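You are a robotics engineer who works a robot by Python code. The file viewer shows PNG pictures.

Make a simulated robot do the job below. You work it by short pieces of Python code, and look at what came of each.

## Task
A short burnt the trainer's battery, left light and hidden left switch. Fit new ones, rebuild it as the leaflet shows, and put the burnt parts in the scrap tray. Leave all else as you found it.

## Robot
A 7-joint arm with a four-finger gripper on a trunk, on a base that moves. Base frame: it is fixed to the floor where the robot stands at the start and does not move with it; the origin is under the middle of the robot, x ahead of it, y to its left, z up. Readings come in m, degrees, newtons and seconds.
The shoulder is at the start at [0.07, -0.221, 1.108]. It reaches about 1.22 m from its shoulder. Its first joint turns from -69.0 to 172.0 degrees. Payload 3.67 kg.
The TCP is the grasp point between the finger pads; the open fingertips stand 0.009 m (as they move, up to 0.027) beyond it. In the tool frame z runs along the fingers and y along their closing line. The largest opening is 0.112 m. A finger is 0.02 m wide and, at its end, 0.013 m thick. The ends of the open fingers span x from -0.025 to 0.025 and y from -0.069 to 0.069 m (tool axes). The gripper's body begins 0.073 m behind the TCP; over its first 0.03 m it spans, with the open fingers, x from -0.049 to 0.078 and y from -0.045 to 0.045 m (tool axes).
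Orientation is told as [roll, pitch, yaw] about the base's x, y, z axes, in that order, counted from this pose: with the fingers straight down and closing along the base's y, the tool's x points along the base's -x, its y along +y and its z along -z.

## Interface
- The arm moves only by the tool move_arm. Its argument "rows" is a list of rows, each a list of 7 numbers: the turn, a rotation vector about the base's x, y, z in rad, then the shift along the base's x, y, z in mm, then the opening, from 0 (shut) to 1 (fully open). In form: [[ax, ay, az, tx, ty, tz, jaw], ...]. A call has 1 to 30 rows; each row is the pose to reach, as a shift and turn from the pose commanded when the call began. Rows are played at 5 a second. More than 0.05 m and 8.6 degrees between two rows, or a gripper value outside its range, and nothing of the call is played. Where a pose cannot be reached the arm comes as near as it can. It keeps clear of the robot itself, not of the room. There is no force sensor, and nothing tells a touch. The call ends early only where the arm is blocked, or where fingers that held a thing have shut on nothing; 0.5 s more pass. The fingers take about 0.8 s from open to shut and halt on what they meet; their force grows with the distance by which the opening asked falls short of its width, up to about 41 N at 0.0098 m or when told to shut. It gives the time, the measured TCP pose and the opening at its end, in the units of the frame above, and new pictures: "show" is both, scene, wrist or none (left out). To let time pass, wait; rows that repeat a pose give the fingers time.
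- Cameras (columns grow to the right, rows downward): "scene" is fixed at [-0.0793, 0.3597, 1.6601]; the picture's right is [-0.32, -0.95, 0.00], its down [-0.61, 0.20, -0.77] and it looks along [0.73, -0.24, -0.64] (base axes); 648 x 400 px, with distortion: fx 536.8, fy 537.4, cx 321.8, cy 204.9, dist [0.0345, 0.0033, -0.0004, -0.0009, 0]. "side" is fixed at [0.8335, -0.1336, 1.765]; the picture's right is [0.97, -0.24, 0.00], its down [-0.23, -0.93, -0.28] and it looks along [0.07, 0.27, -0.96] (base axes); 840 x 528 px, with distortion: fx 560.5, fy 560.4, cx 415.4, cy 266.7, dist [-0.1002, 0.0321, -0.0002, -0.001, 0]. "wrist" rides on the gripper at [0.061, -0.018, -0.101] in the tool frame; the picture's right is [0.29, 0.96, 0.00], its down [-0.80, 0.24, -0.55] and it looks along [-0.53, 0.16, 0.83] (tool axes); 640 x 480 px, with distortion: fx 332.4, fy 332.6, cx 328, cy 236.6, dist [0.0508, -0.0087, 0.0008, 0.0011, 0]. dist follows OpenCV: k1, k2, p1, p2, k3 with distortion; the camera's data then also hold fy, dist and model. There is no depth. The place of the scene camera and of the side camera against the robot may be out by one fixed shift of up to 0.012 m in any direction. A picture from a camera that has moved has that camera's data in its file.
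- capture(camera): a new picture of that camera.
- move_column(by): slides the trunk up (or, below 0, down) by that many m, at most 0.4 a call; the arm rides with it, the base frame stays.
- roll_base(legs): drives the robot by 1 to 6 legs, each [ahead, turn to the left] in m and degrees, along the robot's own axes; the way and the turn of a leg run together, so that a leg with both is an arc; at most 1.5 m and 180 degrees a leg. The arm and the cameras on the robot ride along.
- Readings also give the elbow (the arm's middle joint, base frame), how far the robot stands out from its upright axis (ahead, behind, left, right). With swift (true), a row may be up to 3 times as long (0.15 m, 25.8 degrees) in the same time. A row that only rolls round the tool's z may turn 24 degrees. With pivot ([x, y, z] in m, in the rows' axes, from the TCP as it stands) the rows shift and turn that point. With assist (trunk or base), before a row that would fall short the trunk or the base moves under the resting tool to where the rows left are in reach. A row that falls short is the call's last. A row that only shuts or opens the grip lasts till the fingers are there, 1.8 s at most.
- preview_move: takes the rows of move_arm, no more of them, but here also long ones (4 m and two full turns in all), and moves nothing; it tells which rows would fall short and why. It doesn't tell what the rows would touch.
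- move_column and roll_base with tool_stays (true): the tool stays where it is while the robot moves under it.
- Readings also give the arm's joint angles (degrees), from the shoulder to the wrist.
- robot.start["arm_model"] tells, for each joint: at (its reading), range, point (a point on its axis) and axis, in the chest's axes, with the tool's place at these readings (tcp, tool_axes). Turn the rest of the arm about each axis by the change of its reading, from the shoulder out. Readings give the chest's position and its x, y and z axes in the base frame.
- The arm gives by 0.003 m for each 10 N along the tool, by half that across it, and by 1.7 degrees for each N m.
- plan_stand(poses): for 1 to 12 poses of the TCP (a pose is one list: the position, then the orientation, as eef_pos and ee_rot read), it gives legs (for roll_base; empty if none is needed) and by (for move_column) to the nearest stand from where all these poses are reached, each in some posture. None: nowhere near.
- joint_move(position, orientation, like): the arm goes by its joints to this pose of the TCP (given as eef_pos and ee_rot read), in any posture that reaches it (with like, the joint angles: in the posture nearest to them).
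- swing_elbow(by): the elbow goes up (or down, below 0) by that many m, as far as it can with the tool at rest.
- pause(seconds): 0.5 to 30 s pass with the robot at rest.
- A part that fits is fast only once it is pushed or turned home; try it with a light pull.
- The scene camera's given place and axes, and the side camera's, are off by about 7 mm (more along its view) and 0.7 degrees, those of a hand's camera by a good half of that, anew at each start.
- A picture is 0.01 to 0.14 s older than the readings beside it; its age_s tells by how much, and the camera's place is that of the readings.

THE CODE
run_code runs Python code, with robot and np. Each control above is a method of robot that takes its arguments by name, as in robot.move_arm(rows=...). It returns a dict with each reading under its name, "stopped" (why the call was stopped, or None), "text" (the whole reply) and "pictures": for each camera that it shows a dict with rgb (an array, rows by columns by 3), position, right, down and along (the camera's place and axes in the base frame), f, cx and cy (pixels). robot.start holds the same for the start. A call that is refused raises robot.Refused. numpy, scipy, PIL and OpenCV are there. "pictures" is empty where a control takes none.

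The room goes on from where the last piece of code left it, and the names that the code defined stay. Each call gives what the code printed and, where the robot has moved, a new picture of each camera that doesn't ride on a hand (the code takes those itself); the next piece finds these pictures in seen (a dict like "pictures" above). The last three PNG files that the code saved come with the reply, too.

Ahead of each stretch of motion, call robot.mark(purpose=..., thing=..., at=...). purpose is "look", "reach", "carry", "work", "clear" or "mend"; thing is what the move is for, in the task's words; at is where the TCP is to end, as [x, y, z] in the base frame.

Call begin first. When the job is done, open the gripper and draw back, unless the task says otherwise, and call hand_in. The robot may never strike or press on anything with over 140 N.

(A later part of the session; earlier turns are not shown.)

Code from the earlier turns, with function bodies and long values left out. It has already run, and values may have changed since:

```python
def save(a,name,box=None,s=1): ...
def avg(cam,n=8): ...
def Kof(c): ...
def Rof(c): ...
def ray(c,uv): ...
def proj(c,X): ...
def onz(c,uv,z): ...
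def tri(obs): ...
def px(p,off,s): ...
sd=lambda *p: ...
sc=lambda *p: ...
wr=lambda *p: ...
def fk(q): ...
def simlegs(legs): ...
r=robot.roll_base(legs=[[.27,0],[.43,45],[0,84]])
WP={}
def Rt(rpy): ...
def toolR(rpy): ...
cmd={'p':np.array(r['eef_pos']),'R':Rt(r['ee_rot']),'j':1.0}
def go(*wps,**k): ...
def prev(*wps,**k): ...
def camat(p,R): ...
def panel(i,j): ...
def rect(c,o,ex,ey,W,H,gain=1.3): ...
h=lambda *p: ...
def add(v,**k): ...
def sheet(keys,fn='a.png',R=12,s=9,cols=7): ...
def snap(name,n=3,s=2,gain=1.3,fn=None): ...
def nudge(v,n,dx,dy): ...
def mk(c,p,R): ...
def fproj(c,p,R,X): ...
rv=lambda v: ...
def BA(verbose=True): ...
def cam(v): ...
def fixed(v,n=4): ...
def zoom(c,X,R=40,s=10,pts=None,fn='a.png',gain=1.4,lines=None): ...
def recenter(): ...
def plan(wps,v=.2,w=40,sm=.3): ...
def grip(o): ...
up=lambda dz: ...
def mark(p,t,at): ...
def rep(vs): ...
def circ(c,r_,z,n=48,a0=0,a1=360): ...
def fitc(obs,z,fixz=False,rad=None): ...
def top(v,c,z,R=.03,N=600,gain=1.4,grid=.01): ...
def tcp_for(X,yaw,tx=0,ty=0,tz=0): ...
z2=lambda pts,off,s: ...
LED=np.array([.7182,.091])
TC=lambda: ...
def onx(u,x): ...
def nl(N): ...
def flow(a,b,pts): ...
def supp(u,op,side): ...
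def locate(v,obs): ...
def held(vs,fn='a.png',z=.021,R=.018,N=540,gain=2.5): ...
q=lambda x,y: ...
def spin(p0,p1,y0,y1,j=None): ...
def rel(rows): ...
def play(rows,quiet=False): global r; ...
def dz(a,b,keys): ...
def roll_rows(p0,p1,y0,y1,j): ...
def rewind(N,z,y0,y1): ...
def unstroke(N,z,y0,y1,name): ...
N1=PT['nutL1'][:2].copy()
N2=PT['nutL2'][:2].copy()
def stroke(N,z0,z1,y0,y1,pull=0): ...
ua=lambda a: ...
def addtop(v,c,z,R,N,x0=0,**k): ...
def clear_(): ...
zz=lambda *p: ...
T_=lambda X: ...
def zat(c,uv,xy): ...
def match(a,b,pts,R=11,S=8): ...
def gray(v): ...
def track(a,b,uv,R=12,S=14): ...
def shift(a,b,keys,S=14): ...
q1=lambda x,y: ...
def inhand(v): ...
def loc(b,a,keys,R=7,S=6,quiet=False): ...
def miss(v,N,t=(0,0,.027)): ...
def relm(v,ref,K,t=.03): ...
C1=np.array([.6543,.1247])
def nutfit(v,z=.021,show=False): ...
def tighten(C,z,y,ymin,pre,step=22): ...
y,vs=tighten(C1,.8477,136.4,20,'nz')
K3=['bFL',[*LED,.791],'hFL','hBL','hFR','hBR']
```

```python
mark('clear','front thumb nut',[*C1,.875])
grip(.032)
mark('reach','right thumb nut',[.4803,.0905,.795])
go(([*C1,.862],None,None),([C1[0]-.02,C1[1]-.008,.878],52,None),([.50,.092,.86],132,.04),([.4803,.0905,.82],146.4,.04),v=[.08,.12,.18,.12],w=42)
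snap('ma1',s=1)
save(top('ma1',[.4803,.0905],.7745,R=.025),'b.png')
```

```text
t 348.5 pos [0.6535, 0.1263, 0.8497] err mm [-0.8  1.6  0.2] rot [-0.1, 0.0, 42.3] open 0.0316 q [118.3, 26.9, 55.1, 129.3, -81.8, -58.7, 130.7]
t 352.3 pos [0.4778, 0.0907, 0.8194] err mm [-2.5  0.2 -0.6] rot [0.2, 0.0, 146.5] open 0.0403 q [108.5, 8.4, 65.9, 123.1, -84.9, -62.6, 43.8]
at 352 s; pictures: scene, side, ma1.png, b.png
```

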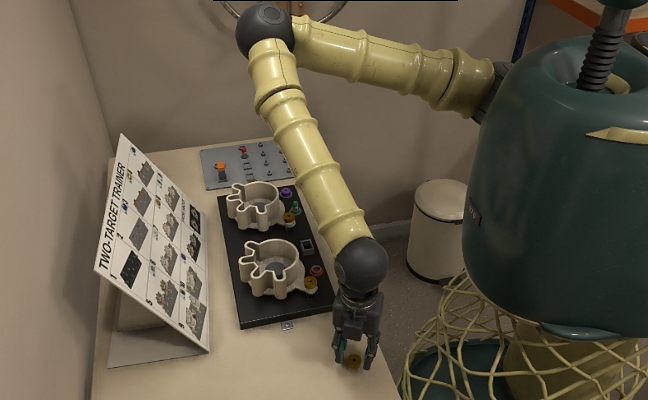

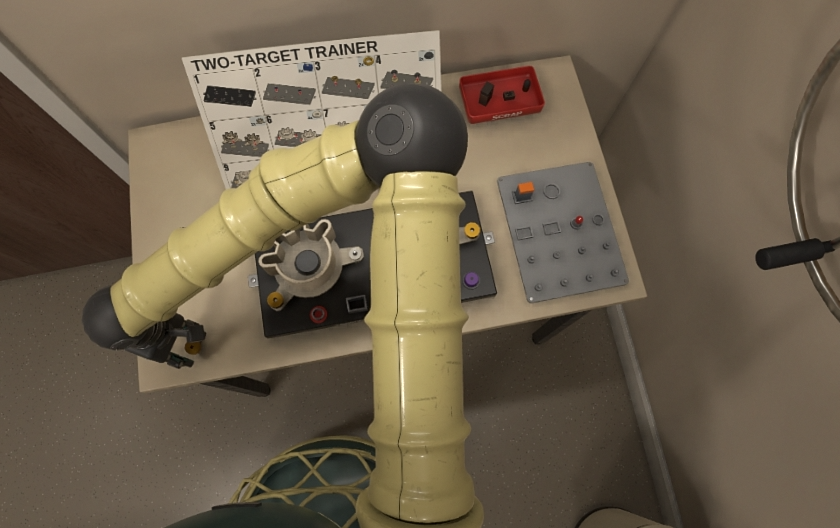

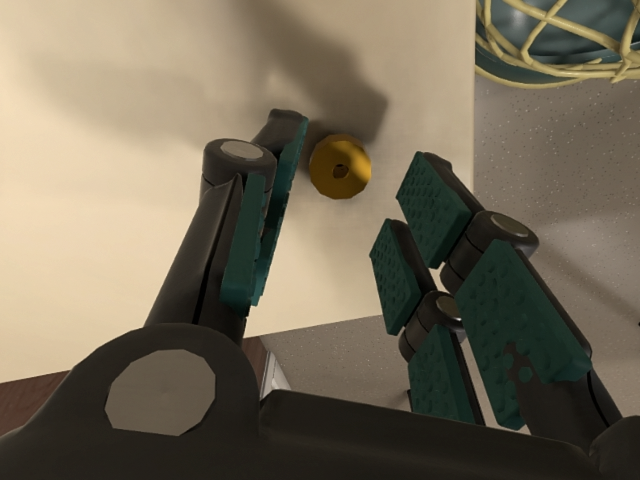

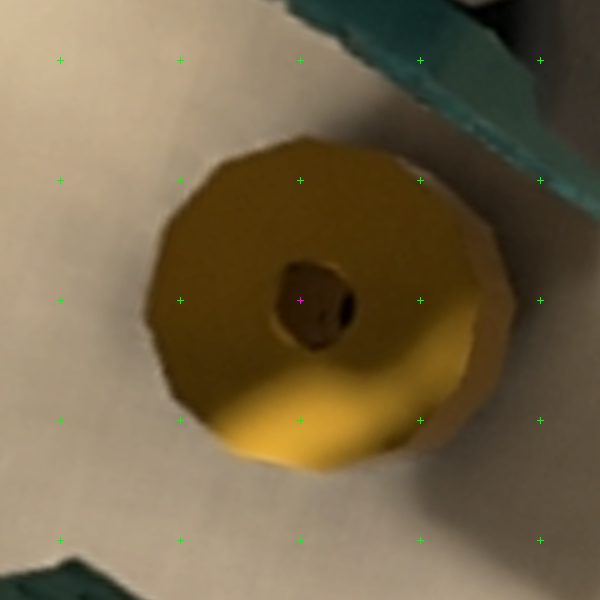

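```python
am=robot.start['arm_model']
print([j['range'] for j in am['joints']] if isinstance(am,dict) and 'joints' in am else am)
for v in ['m2','m3','m4','m5','m6','m7','m8','n14','n15']: nutfit(v)
```

```text
{'at': [152.01, -0.08, 19.73, 116.0, -14.69, -38.32, 29.2], 'range': [[-66.0, 170.0], [-23.0, 147.0], [-147.0, 147.0], [2.0, 144.0], [-164.0, 164.0], [-115.0, 115.0], [-172.0, 172.0]], 'point': [[0.0698, -0.1359, 0.0001], [0.0698, -0.2212, 0.0001], [0.143, -0.221, 0.1379], [0.3442, -0.2081, 0.4432], [0.4561, -0.1561, 0.3446], [0.6327, -0.0574, 0.0885], [0.6328, -0.0574, 0.0335]], 'axis': [[0.0, -1.0, 0.0002], [0.8831, -0.0001, -0.4692], [0.4692, 0.0016, 0.8831], [-0.2987, 0.9413, 0.157], [0.5413, 0.3026, -0.7845], [0.4882, -0.8727, 0.0002], [0.0002, -0.0001, -1.0]], 'slides': [False, False, False, False, False, False, False], 'tcp': [0.6328, -0.0574, -0.133], 'tool_axes': [[-1.0, -0.0004, -0.0002], [-0.0004, 1.0, -0.0001], [0.0002, -0.0001, -1.0]]}
   m2 nut tool x,y mm -0.06 -0.07 r 13.96 angle -1.5 rms 3.3 open 0.0251 yaw -33.5
   m3 nut tool x,y mm -0.87 0.01 r 13.88 angle -5.3 rms 3.9 open 0.0255 yaw -33.6
   m4 nut tool x,y mm -0.57 -0.12 r 13.91 angle -10.7 rms 3.3 open 0.0257 yaw -93.5
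   m5 nut tool x,y mm -0.79 -0.17 r 14.02 angle -6.5 rms 3.0 open 0.0255 yaw -93.3
   m6 nut tool x,y mm -1.33 0.12 r 14.01 angle -9.0 rms 3.0 open 0.0256 yaw -93.3
   m7 nut tool x,y mm -0.28 0.05 r 14.24 angle -9.3 rms 2.7 open 0.0256 yaw -123.3
   m8 nut tool x,y mm -0.23 0.11 r 14.1 angle -5.9 rms 2.2 open 0.0256 yaw 176.3
   n14 nut tool x,y mm -1.41 0.15 r 14.09 angle 0.9 rms 4.4 open 0.0257 yaw -33.2
   n15 nut tool x,y mm -1.27 0.09 r 14.11 angle 0.8 rms 1.6 open 0.0257 yaw -93.4
at 352 s; pictures: none, as the robot has not moved
```

```python
P=np.array([.4806,.0901])
go(([*P,.803],183,None),([*P,.795],183,None),v=[.06,.04],w=42)
grip(.016);snap('ma2',s=1,fn='w.png');nutfit('ma2')
assert .0245<r['opening']<.027
mark('carry','right thumb nut',[*N2,.851])
go((up(.03),188,None),([.56,.105,.912],212,None),([N2[0]-.014,N2[1]-.003,.915],264,None),([*N2,.90],266.4,None),([*N2,.868],266.4,None),([*N2,.859],266.4,None),v=[.12,.2,.2,.1,.08,.03],w=42)
clear_()
snap('ma3');nutfit('ma3')
save(np.clip(WP['m5']['rgb']*1.3,0,255).astype(np.uint8),'b.png',None,2)
```

```text
t 354.0 pos [0.4792, 0.0901, 0.7956] err mm [-1.4  0.   0.6] rot [0.0, 0.0, -176.9] open 0.0403 q [106.3, 8.1, 64.7, 123.0, -88.1, -62.4, 8.4]
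t 354.8 pos [0.4792, 0.0897, 0.7954] err mm [-1.4 -0.4  0.4] rot [0.0, -0.1, -176.9] open 0.025 q [106.3, 8.1, 64.7, 123.0, -88.1, -62.3, 8.5]
   ma2 nut tool x,y mm -0.16 -0.27 r 14.3 angle 0.7 rms 4.6 open 0.025 yaw -176.9
t 358.5 pos [0.8076, 0.1778, 0.8591] err mm [-0.5 -0.5  0.1] rot [-0.1, 0.0, -93.7] open 0.025 q [108.5, 48.9, 64.8, 124.8, -86.3, -74.0, -112.8]
forearm axis to handle 0.186 t 0.0 elbow [ 1.2053 -0.0589  1.209 ]
   ma3 nut tool x,y mm -0.36 0.28 r 13.82 angle 4.2 rms 3.3 open 0.025 yaw -93.7
at 359 s; pictures: scene, side, w.png, ma3.png, b.png
```

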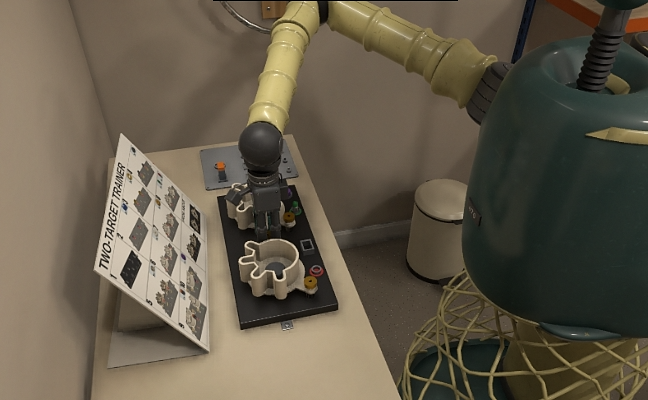

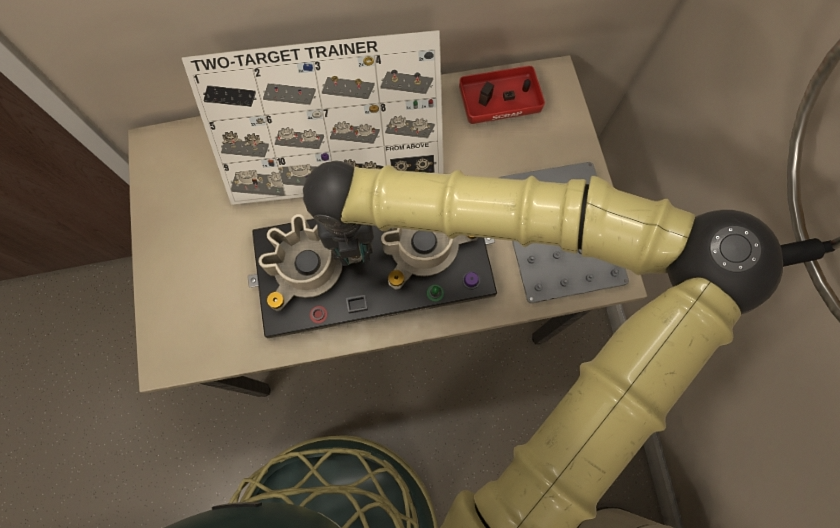

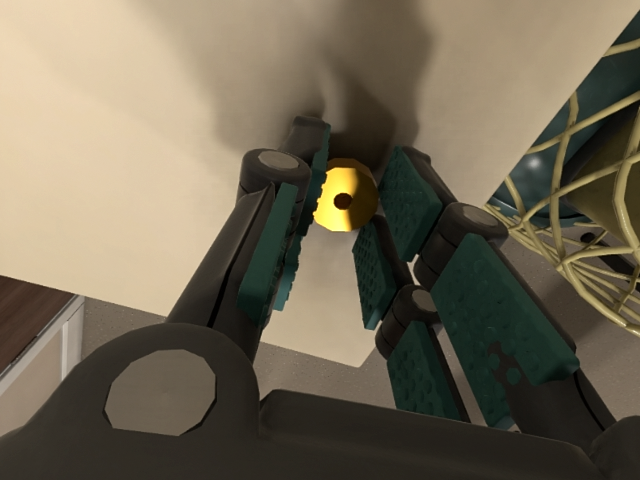

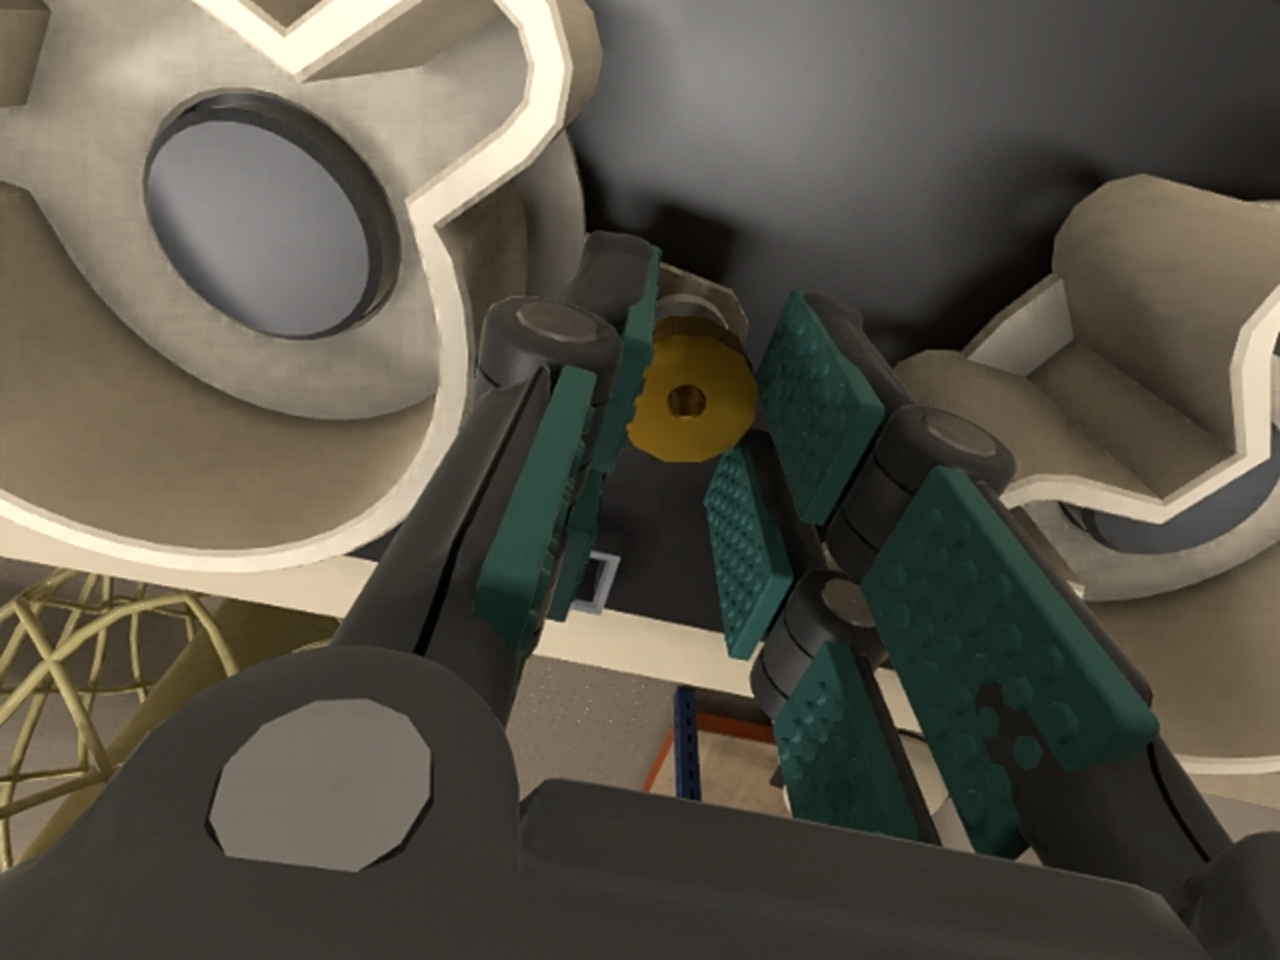

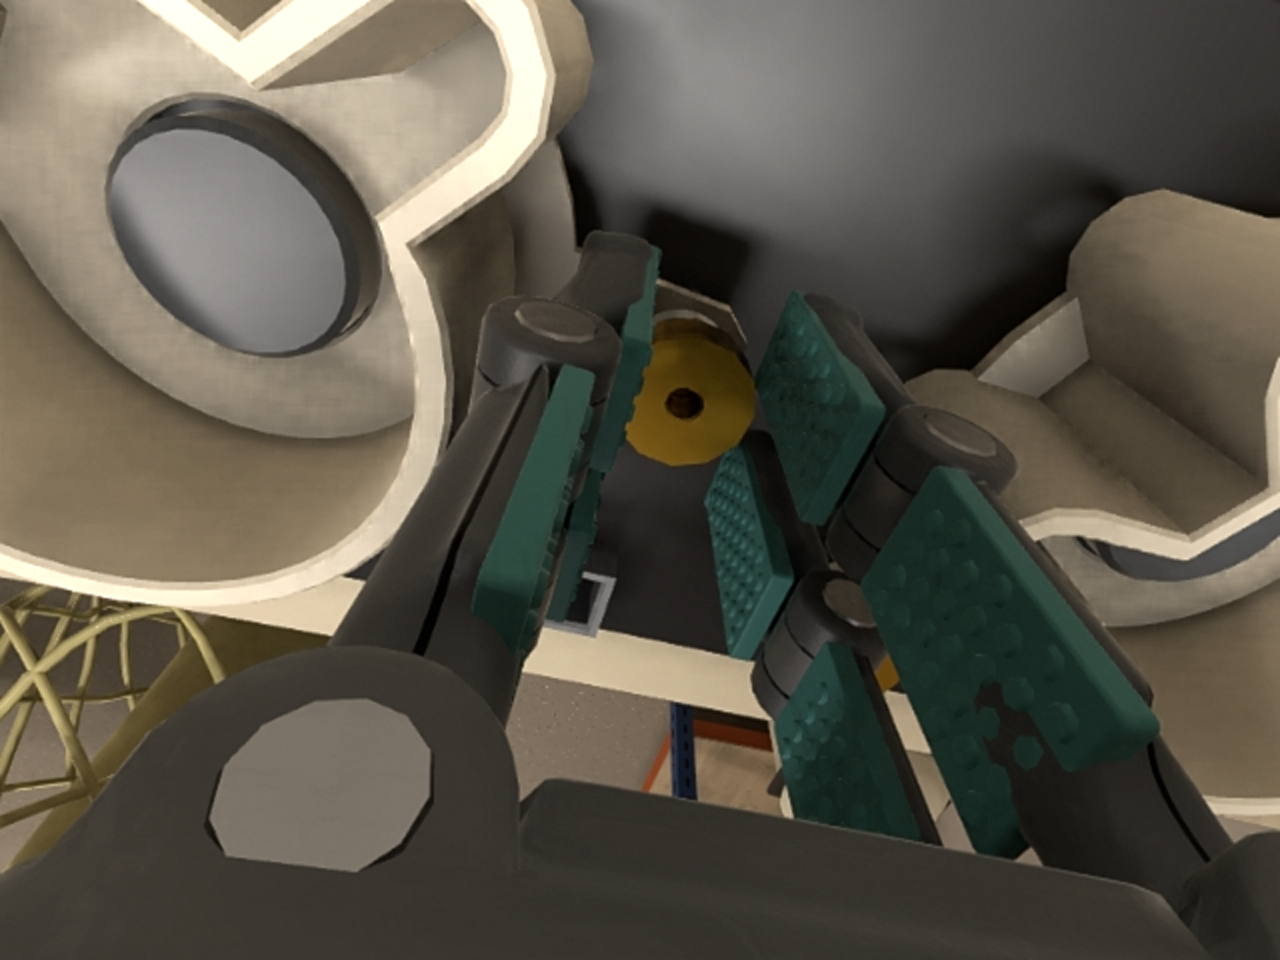

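```python
pairs=[((1188,555),(1162,520)),((1075,293),(1061,275)),((1088,358),(1072,338)),((1040,398),(1027,376)),((1162,191),(1142,176)),((597,635),(603,612)),((250,88),(296,78)),((408,245),(436,227)),((376,220),(408,203))]
K4=[]
for a,b in pairs:
    X=tri([(cam('m5'),h(*a)),(cam('ma3'),h(*b))]);X=X[0] if isinstance(X,tuple) else X;print(np.round(X,4))
zs=[.857,.8072,.8072,.8072,.8072,.7977,.857,.857,.857]
K4=[list(onz(cam('m5'),h(*a),z)) for (a,b),z in zip(pairs,zs)]
for v in ['m4','m5','m6']: relm('ma3',v,K4[:6]);relm('ma3',v,K4)
held(['m5','m6','ma3'],z=.021,R=.02,gain=2.5)
```

```text
[0.8927 0.1829 0.8566]
[0.8887 0.2092 0.7999]
[0.891  0.1992 0.8117]
[0.8831 0.1902 0.8163]
[0.8935 0.2311 0.7996]
[0.8052 0.0914 0.8102]
[0.7598 0.2239 0.8867]
[0.7707 0.2138 0.8835]
[0.7687 0.2161 0.886 ]
ma3 tcp [0.8075 0.1778 0.8584] minus cmd [-0.6 -0.5 -0.6] scores [0.93, 0.98, 0.98, 0.99, 0.99, 0.98] res [ 0.1  0.2 -0.5  0.2  0.4 -0.1  0.3 -0.  -0.9 -0.1  0.  -0.4]
    m4 minus now, mm [ 0.17  0.74 -8.72]
ma3 tcp [0.8069 0.178  0.8589] minus cmd [-1.2 -0.3 -0.1] scores [0.93, 0.98, 0.98, 0.99, 0.99, 0.98, 0.93, 0.96, 0.91] res [ 0.2 -0.1 -0.3  0.4  0.5 -0.1  0.5 -0.  -0.9  0.3  0.8 -0.7  0.5 -0.2 -1.2  0.5 -0.3 -0.2]
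    m4 minus now, mm [ 0.68  0.55 -9.18]
ma3 tcp [0.8077 0.1777 0.8589] minus cmd [-0.4 -0.7 -0.1] scores [0.96, 0.98, 0.99, 0.99, 0.99, 0.99] res [-0.   0.5  0.2 -0.1  0.2 -0.1 -0.2  0.4 -0.4 -0.3  0.4 -0.3]
    m5 minus now, mm [ 0.29  0.87 -8.26]
ma3 tcp [0.807  0.1777 0.8591] minus cmd [-1.1 -0.6  0.1] scores [0.96, 0.98, 0.99, 0.99, 0.99, 0.99, 0.94, 0.96, 0.91] res [ 0.2  0.1  0.3 -0.   0.1 -0.1 -0.1  0.3 -0.4  0.1  0.8 -0.6  0.6  0.4 -1.3  0.  -0.4 -0.7]
    m5 minus now, mm [ 0.82  0.83 -8.54]
ma3 tcp [0.8079 0.1778 0.8606] minus cmd [-0.2 -0.5  1.6] scores [0.98, 0.99, 0.99, 0.99, 0.99, 0.99] res [ 0.8  0.3 -0.6  0.1  0.3  0.  -0.3  0.2 -0.3 -0.6  0.3 -0.3]
    m6 minus now, mm [ 0.12  0.93 -8.37]
ma3 tcp [0.8072 0.1781 0.8614] minus cmd [-0.9 -0.3  2.4] scores [0.98, 0.99, 0.99, 0.99, 0.99, 0.99, 0.95, 0.97, 0.93] res [ 0.8 -0.2 -0.4  0.4  0.5  0.1  0.   0.1 -0.3  0.   1.4 -0.8  0.1  0.1 -0.5 -0.2 -0.1  0.1]
    m6 minus now, mm [ 0.87  0.72 -9.12]
at 359 s; pictures: a.png
```

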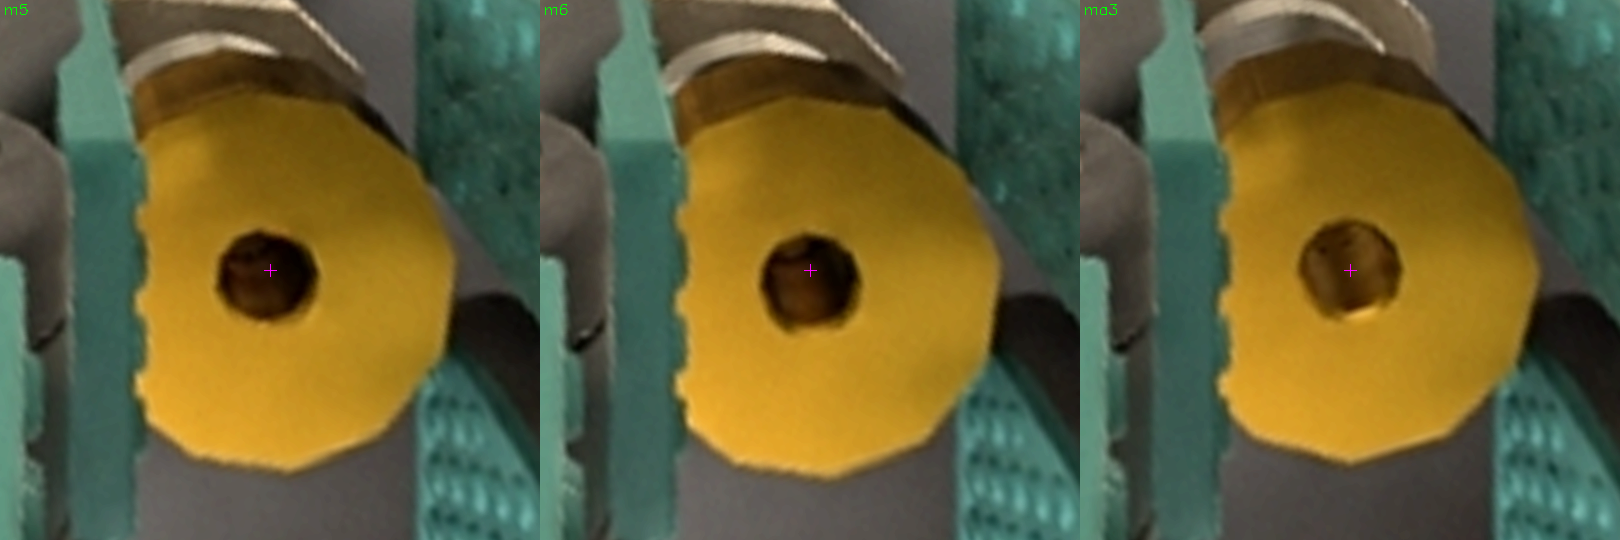

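```python
C2=N2+[.0002,.0002]
go(([*C2,.856],None,None),([*C2,.8500],None,None),v=[.012,.015]);snap('ma4',s=1,fn='w.png');e=relm('ma4','m5',K4[:6]);nutfit('ma4')
held(['m6','ma3','ma4'],z=.021,R=.02,gain=2.5)
```

```text
t 359.6 pos [0.8097, 0.1784, 0.8512] err mm [ 1.4 -0.1  1.2] rot [-0.2, -0.1, -93.8] open 0.025 q [108.1, 48.8, 64.2, 124.6, -86.9, -73.4, -112.8]
ma4 tcp [0.8079 0.1779 0.8518] minus cmd [-0.4 -0.6  1.8] scores [0.99, 0.99, 0.99, 0.99, 0.99, 0.99] res [ 0.4  0.1 -0.   0.1 -0.1 -0.2 -0.1  0.1 -0.1  0.  -0.1 -0.4]
    m5 minus now, mm [ 0.08  0.76 -1.2 ]
   ma4 nut tool x,y mm -0.01 -0.02 r 14.02 angle -1.8 rms 3.3 open 0.025 yaw -93.8
at 360 s; pictures: scene, side, w.png, a.png
```

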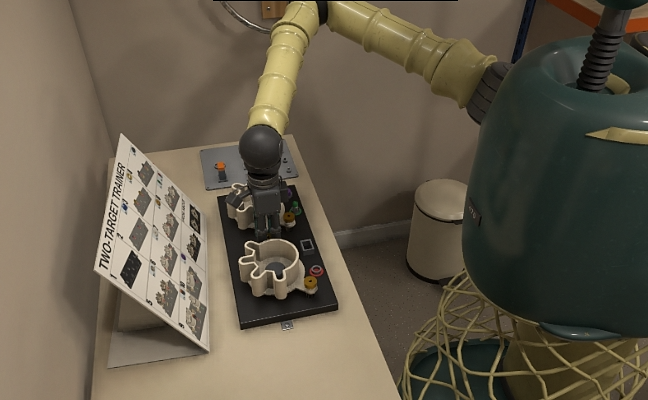

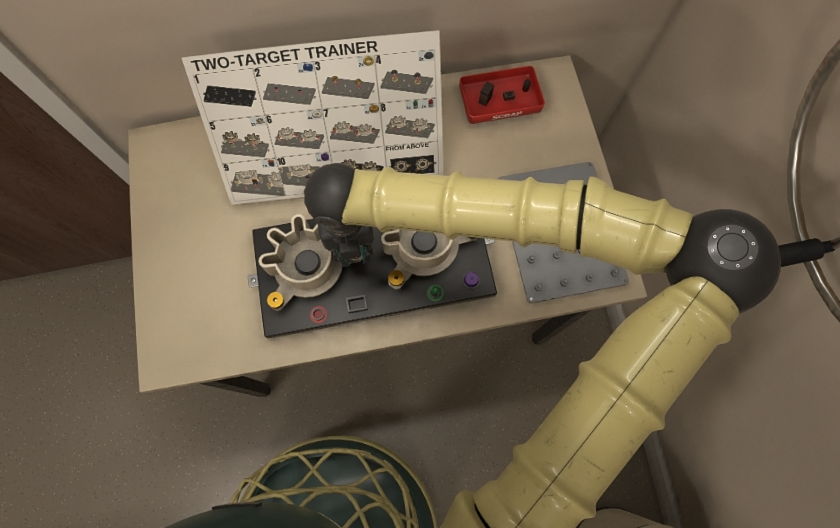

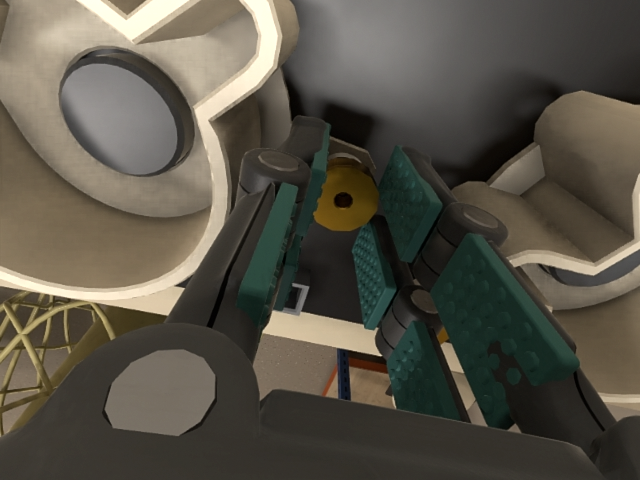

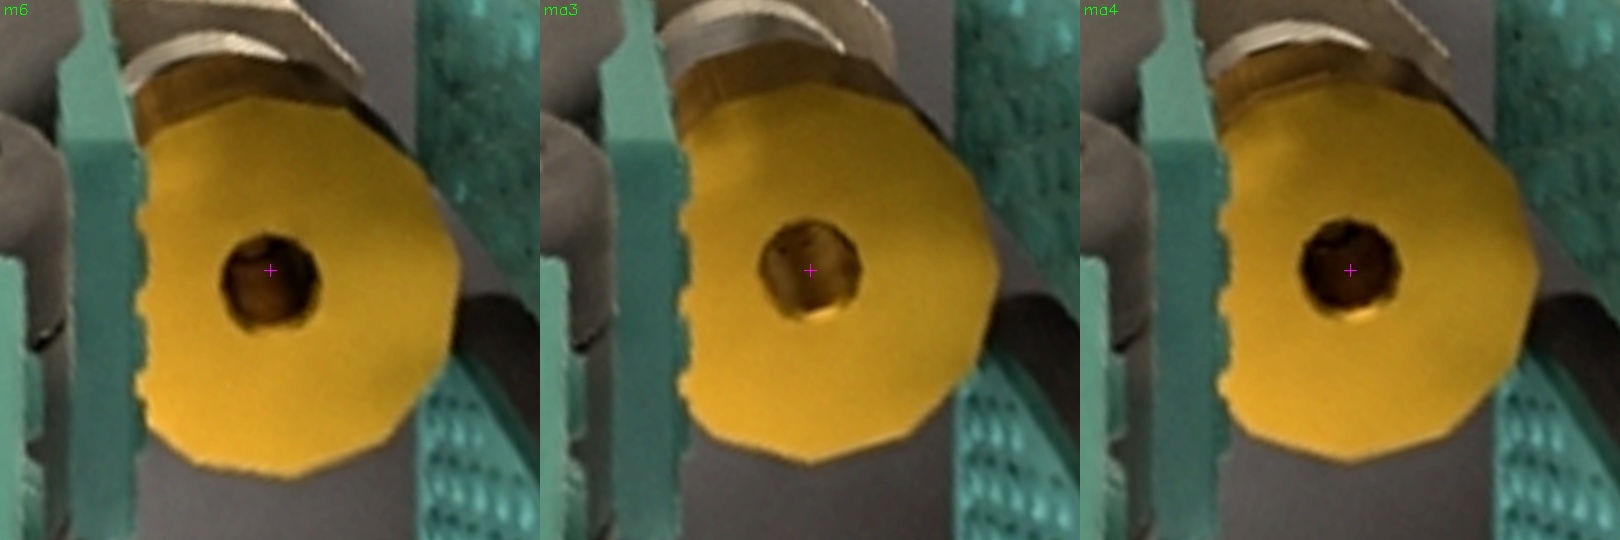

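```python
mark('work','right thumb nut',[*N2,.848])
C2=N2+[0,0]
stroke(C2,.8499,.8492,266.4,-33.6)
snap('ma5');nutfit('ma5')
held(['m2','m3','ma4','ma5'],z=.021,R=.016,N=400,gain=2.5)
```

```text
t 365.5 pos [0.8081, 0.1798, 0.8474] err mm [ 0.   1.5 -1.8] rot [-0.1, 0.5, -33.5] open 0.0255 q [138.9, 19.9, 21.1, 124.6, -58.8, -33.2, 172.3]
   ma5 nut tool x,y mm -3.0 0.76 r 14.35 angle -0.9 rms 3.1 open 0.0255 yaw -33.5
at 365 s; pictures: scene, side, ma5.png, a.png
```

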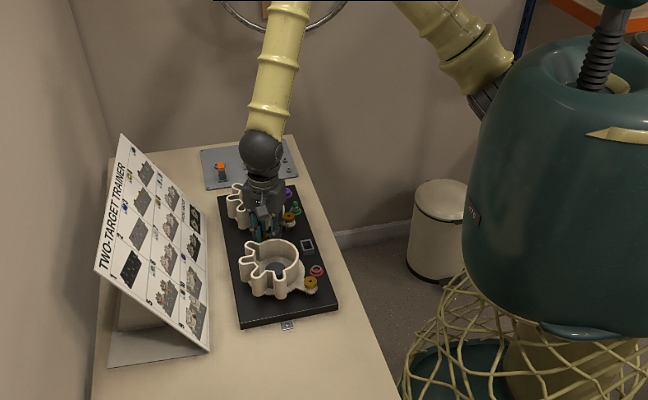

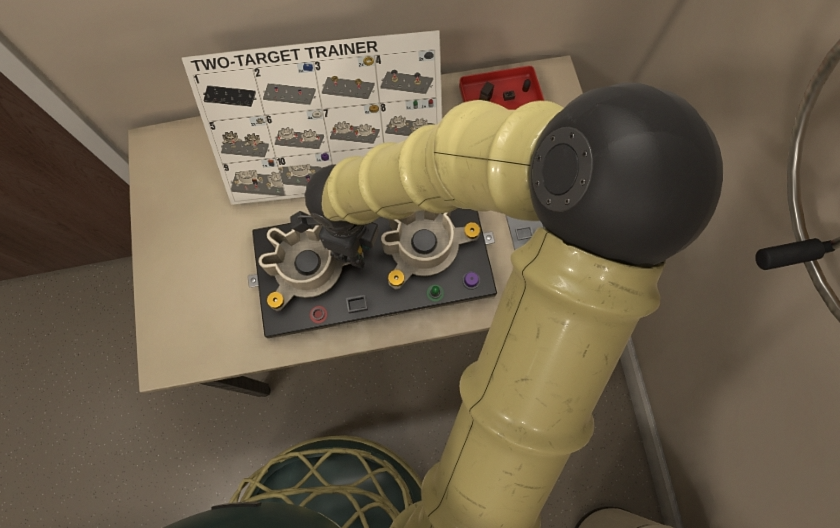

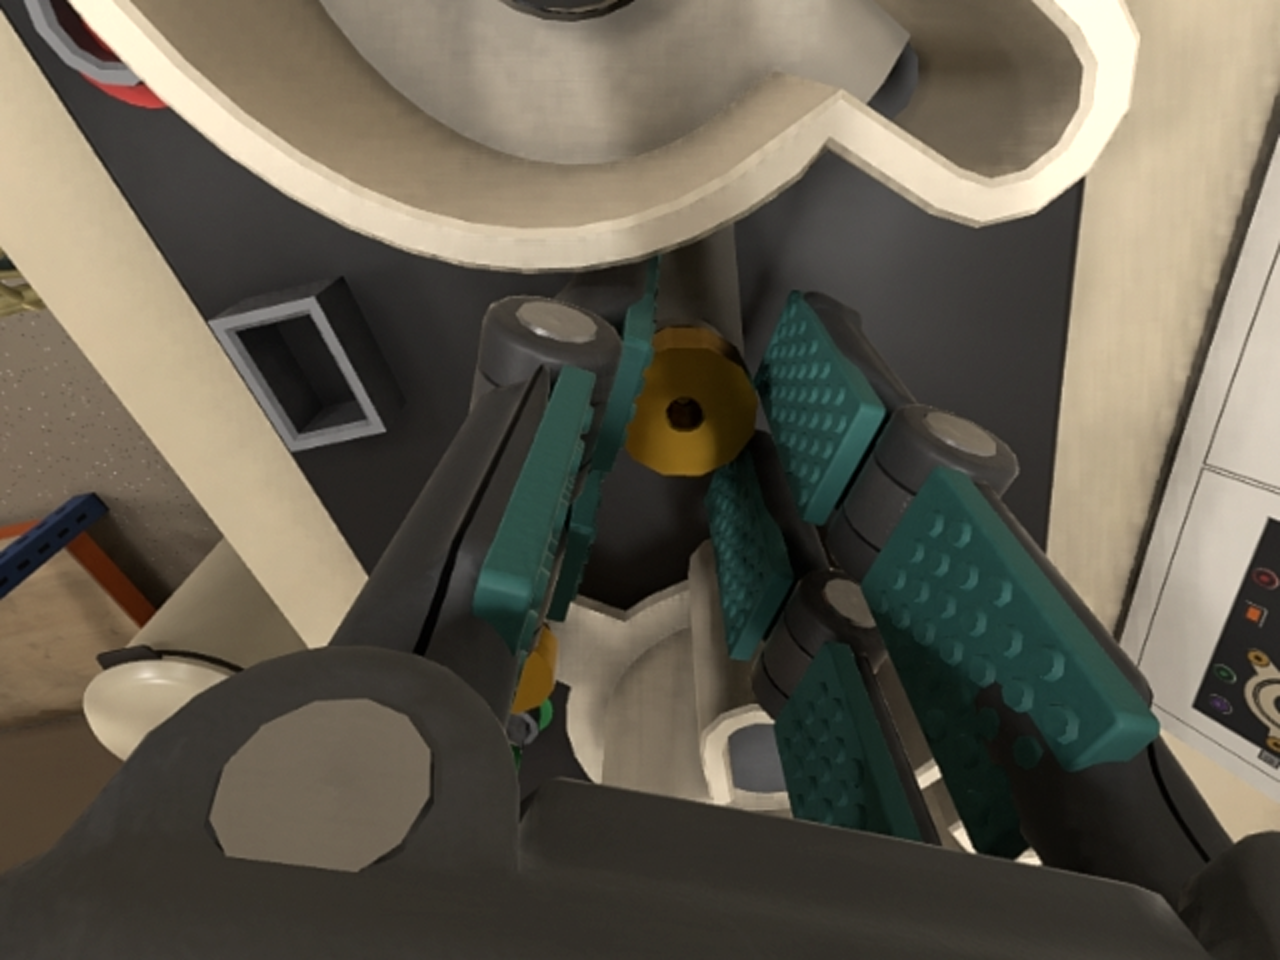

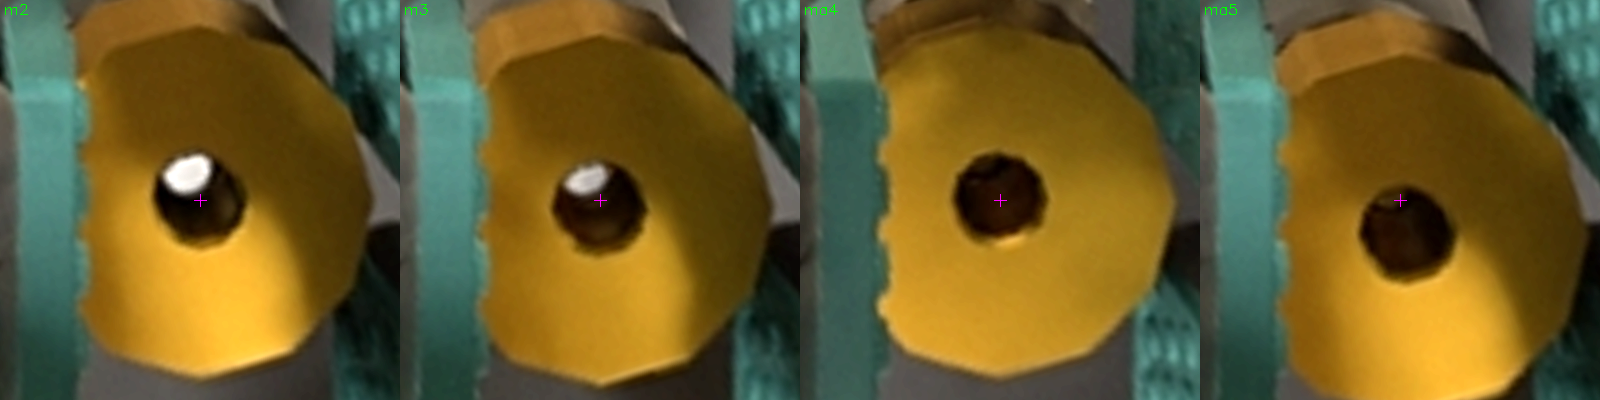

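```python
K5=['hFL','hBL','hFR','hBR',list(onz(cam('ma5'),h(625,612),.8072)),list(onz(cam('ma5'),h(720,720),.857)),list(onz(cam('ma5'),h(830,145),.857))]
relm('ma5','m2',K5);relm('m3','m2',K5)
rewind(C2,.8500,-33.6,266.4);grip(.016);snap('ma6',s=1,fn='w.png');relm('ma6','m5',K4[:6]);nutfit('ma6');clear_()
stroke(C2,.8498,.8490,266.4,26.4);snap('ma7',s=1,fn='w.png');nutfit('ma7')
held(['na6','na7','ma6','ma7'],z=.021,R=.016,N=400,gain=3.)
```

```text
ma5 tcp [0.8072 0.1785 0.848 ] minus cmd [-0.9  0.2 -1.2] scores [1.0, 0.99, 1.0, 0.99, 0.99, 0.99, 1.0] res [-0.2 -0.2  0.1 -0.3  0.   0.1  0.3  0.1  0.6  0.  -0.1  0.2 -0.2 -0. ]
    m2 minus now, mm [ 0.87 -0.5   0.21]
m3 tcp [0.8071 0.1785 0.8496] minus cmd [-0.9  0.3  0.1] scores [0.99, 0.99, 1.0, 1.0, 0.97, 0.95, 0.99] res [ 0.  -0.2 -0.1 -0.1  0.1  0.1  0.   0.2  0.2  0.4  0.  -0.  -0.2 -0.1]
    m2 minus now, mm [ 0.67 -0.46 -1.41]
t 370.4 pos [0.8069, 0.1785, 0.8485] err mm [-1.2  0.2 -1.5] rot [0.3, 0.0, -93.5] open 0.0258 q [120.8, 42.2, 48.1, 124.4, -81.4, -61.9, -114.0]
ma6 tcp [0.8078 0.1785 0.8492] minus cmd [-0.3  0.2 -0.8] scores [0.97, 0.99, 0.99, 0.99, 0.99, 1.0] res [-0.  -0.   0.2  0.3 -0.  -0.3  0.4 -0.2 -0.3  0.1 -0.2  0.2]
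    m5 minus now, mm [-0.03  0.14  1.35]
   ma6 nut tool x,y mm -1.81 0.56 r 14.08 angle 1.0 rms 2.9 open 0.0258 yaw -93.5
forearm axis to handle 0.273 t 0.0 elbow [ 1.1652 -0.05    1.2901]
t 373.0 pos [0.8079, 0.1789, 0.8482] err mm [-0.2  0.6 -0.8] rot [0.0, 0.3, 26.6] open 0.0258 q [134.3, 28.5, 29.0, 124.5, -68.9, -42.9, 119.3]
   ma7 nut tool x,y mm -1.58 0.31 r 14.24 angle -1.3 rms 2.5 open 0.0258 yaw 26.6
at 373 s; pictures: scene, side, w.png, a.png
```

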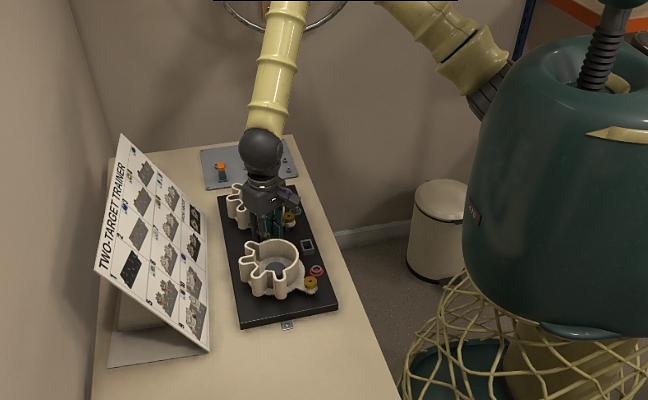

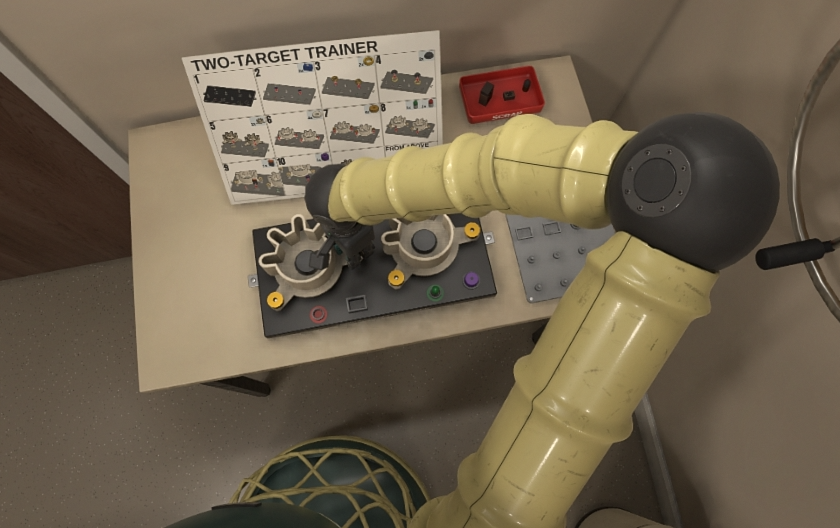

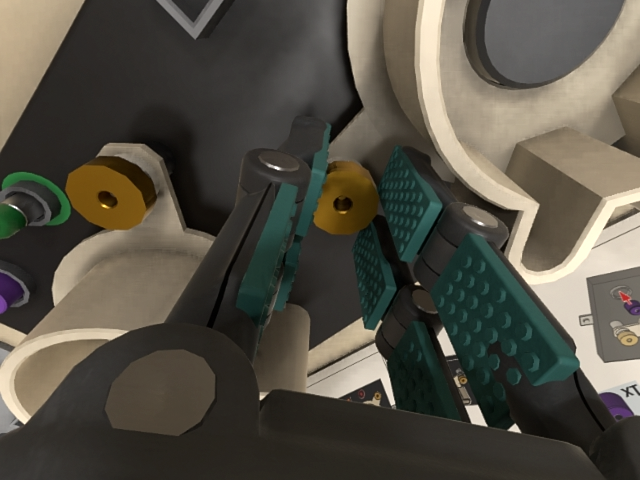

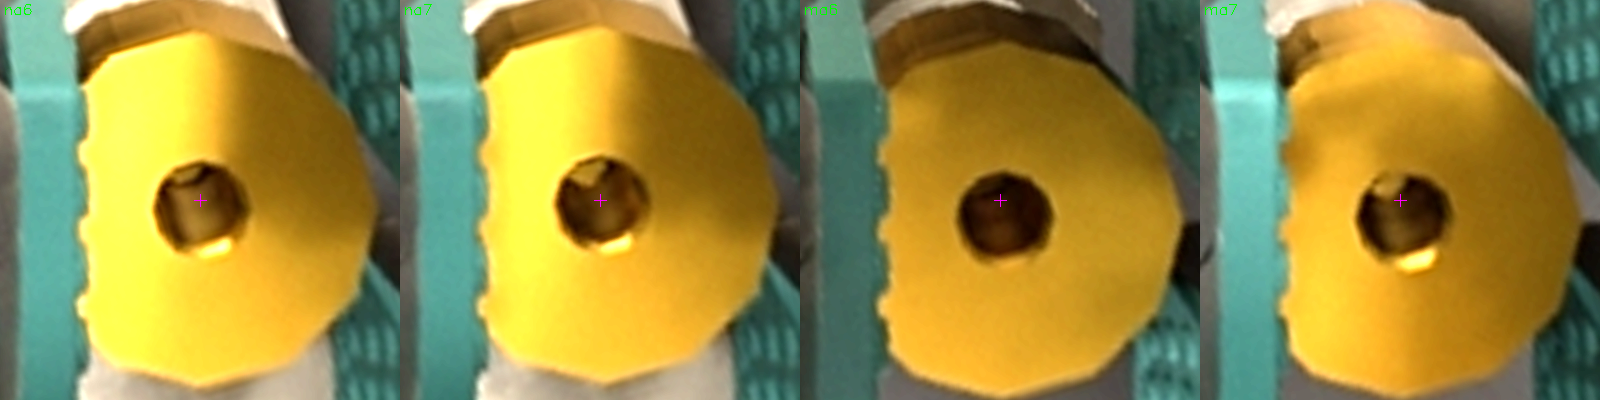

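```python
vs=[]
for i,z in enumerate([.8498,.8492,.8486]):
    rewind(C2,z,26.4,266.4);grip(.016);clear_();stroke(C2,z-.0001,z-.0008,266.4,26.4);v='ma%d'%(8+i);snap(v,s=1,fn='w.png');nutfit(v);vs.append(v)
held(['na9']+vs,z=.021,R=.016,N=400,gain=3.)
```

```text
t 378.0 pos [0.8084, 0.1793, 0.8488] err mm [ 0.3  1.  -1. ] rot [0.0, 0.0, -93.7] open 0.0257 q [120.2, 42.8, 49.0, 124.4, -81.6, -62.4, -114.0]
forearm axis to handle 0.268 t 0.0 elbow [ 1.1694 -0.0508  1.2871]
t 380.6 pos [0.8072, 0.1781, 0.8479] err mm [-0.9 -0.2 -1.1] rot [0.1, 0.2, 26.4] open 0.0257 q [132.9, 30.8, 31.4, 124.5, -71.1, -45.6, 121.0]
   ma8 nut tool x,y mm -1.3 0.02 r 14.2 angle -0.2 rms 2.2 open 0.0257 yaw 26.4
t 385.1 pos [0.8087, 0.1799, 0.8476] err mm [ 0.6  1.6 -1.6] rot [0.2, -0.2, -93.5] open 0.026 q [119.2, 43.2, 50.0, 124.2, -82.1, -63.3, -114.0]
forearm axis to handle 0.262 t 0.0 elbow [ 1.1722 -0.0511  1.2815]
t 387.9 pos [0.8071, 0.1794, 0.847] err mm [-1.   1.1 -1.4] rot [0.0, 0.5, 26.6] open 0.0259 q [131.2, 32.7, 33.6, 124.5, -72.9, -47.9, 121.8]
   ma9 nut tool x,y mm -1.98 0.35 r 14.19 angle 0.2 rms 2.8 open 0.0259 yaw 26.6
t 392.4 pos [0.8079, 0.1791, 0.8481] err mm [-0.2  0.8 -0.5] rot [-0.1, 0.2, -93.3] open 0.0253 q [118.8, 43.8, 50.6, 124.5, -82.5, -63.5, -114.1]
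forearm axis to handle 0.256 t 0.0 elbow [ 1.175  -0.0528  1.2759]
t 395.1 pos [0.8073, 0.179, 0.8461] err mm [-0.8  0.7 -1.7] rot [0.0, 0.0, 26.3] open 0.0253 q [129.7, 34.5, 35.8, 124.5, -75.0, -50.4, 123.3]
   ma10 nut tool x,y mm -1.26 0.31 r 14.14 angle -1.4 rms 2.2 open 0.0253 yaw 26.3
at 395 s; pictures: scene, side, w.png, a.png
```

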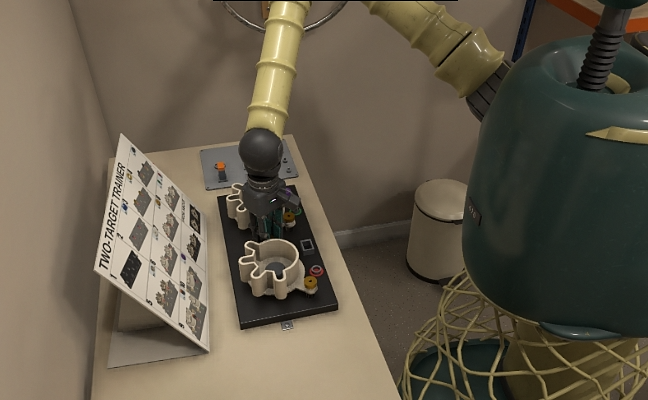

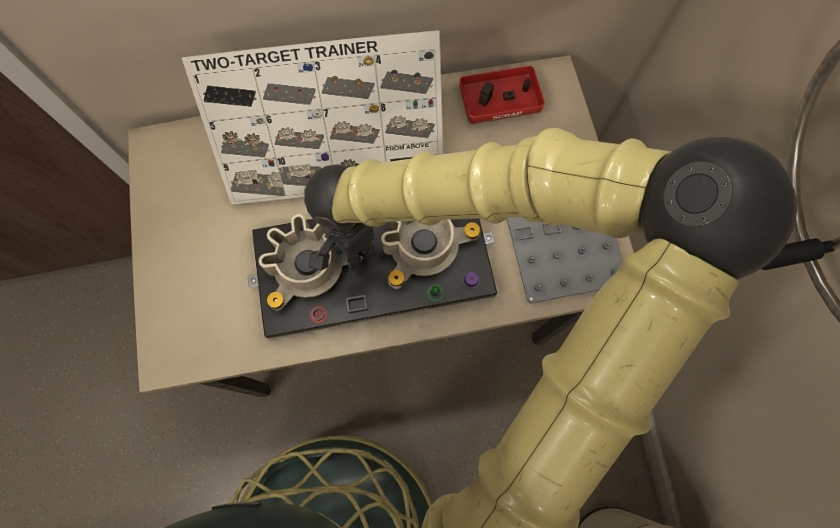

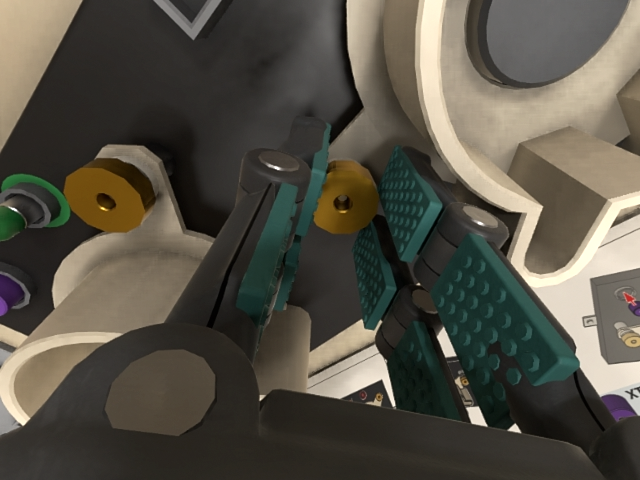

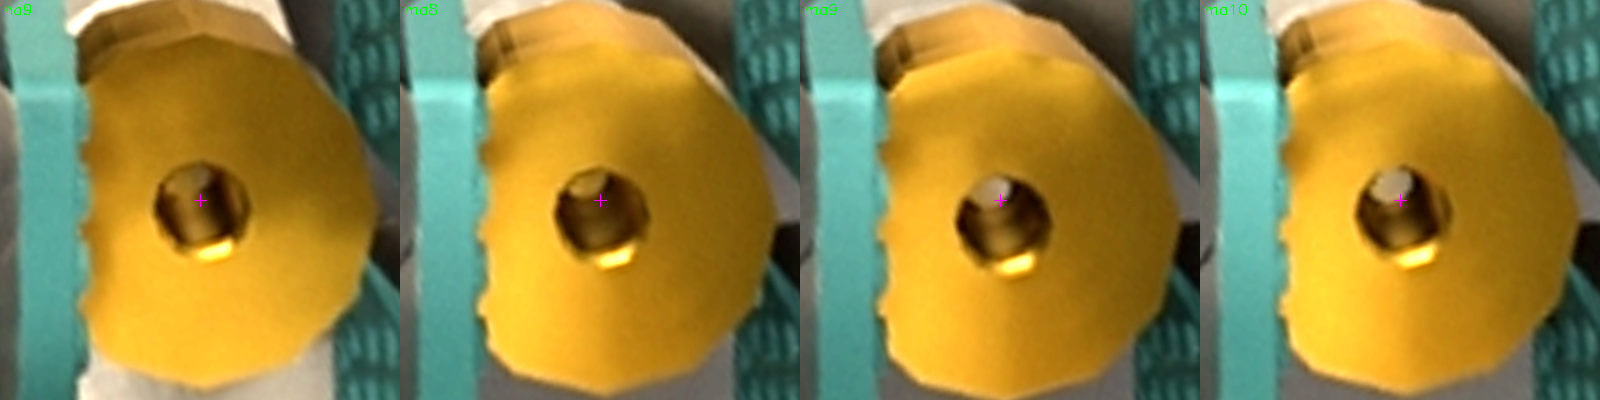

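```python
rewind(C2,.8486,26.4,266.4);grip(.016);stroke(C2,.8485,.8480,266.4,68);snap('mz0',s=1,fn='w.png');a=nutfit('mz0');y=68;vs=[]
if abs(a)<6: y,vs=tighten(C2,.8480,68,0,'mz')
held((['ma10','mz0']+vs)[-4:],z=.021,R=.016,N=400,gain=2.5)
```

```text
t 399.5 pos [0.8076, 0.1792, 0.8474] err mm [-0.5  0.9 -1.2] rot [0.0, 0.1, -93.4] open 0.0255 q [117.9, 44.2, 51.8, 124.4, -83.0, -64.7, -113.9]
t 401.8 pos [0.8084, 0.1793, 0.8472] err mm [ 0.3  1.  -0.8] rot [0.0, 0.3, 68.4] open 0.0255 q [125.8, 38.5, 41.4, 124.4, -78.0, -55.9, 82.5]
   mz0 nut tool x,y mm -0.5 -0.05 r 13.96 angle -2.5 rms 2.1 open 0.0255 yaw 68.4
   mz1 nut tool x,y mm -0.31 -0.02 r 14.04 angle -8.9 rms 2.9 open 0.0255 yaw 46.0
     cmd yaw 46 lag 0.0
at 402 s; pictures: scene, side, w.png, a.png
```

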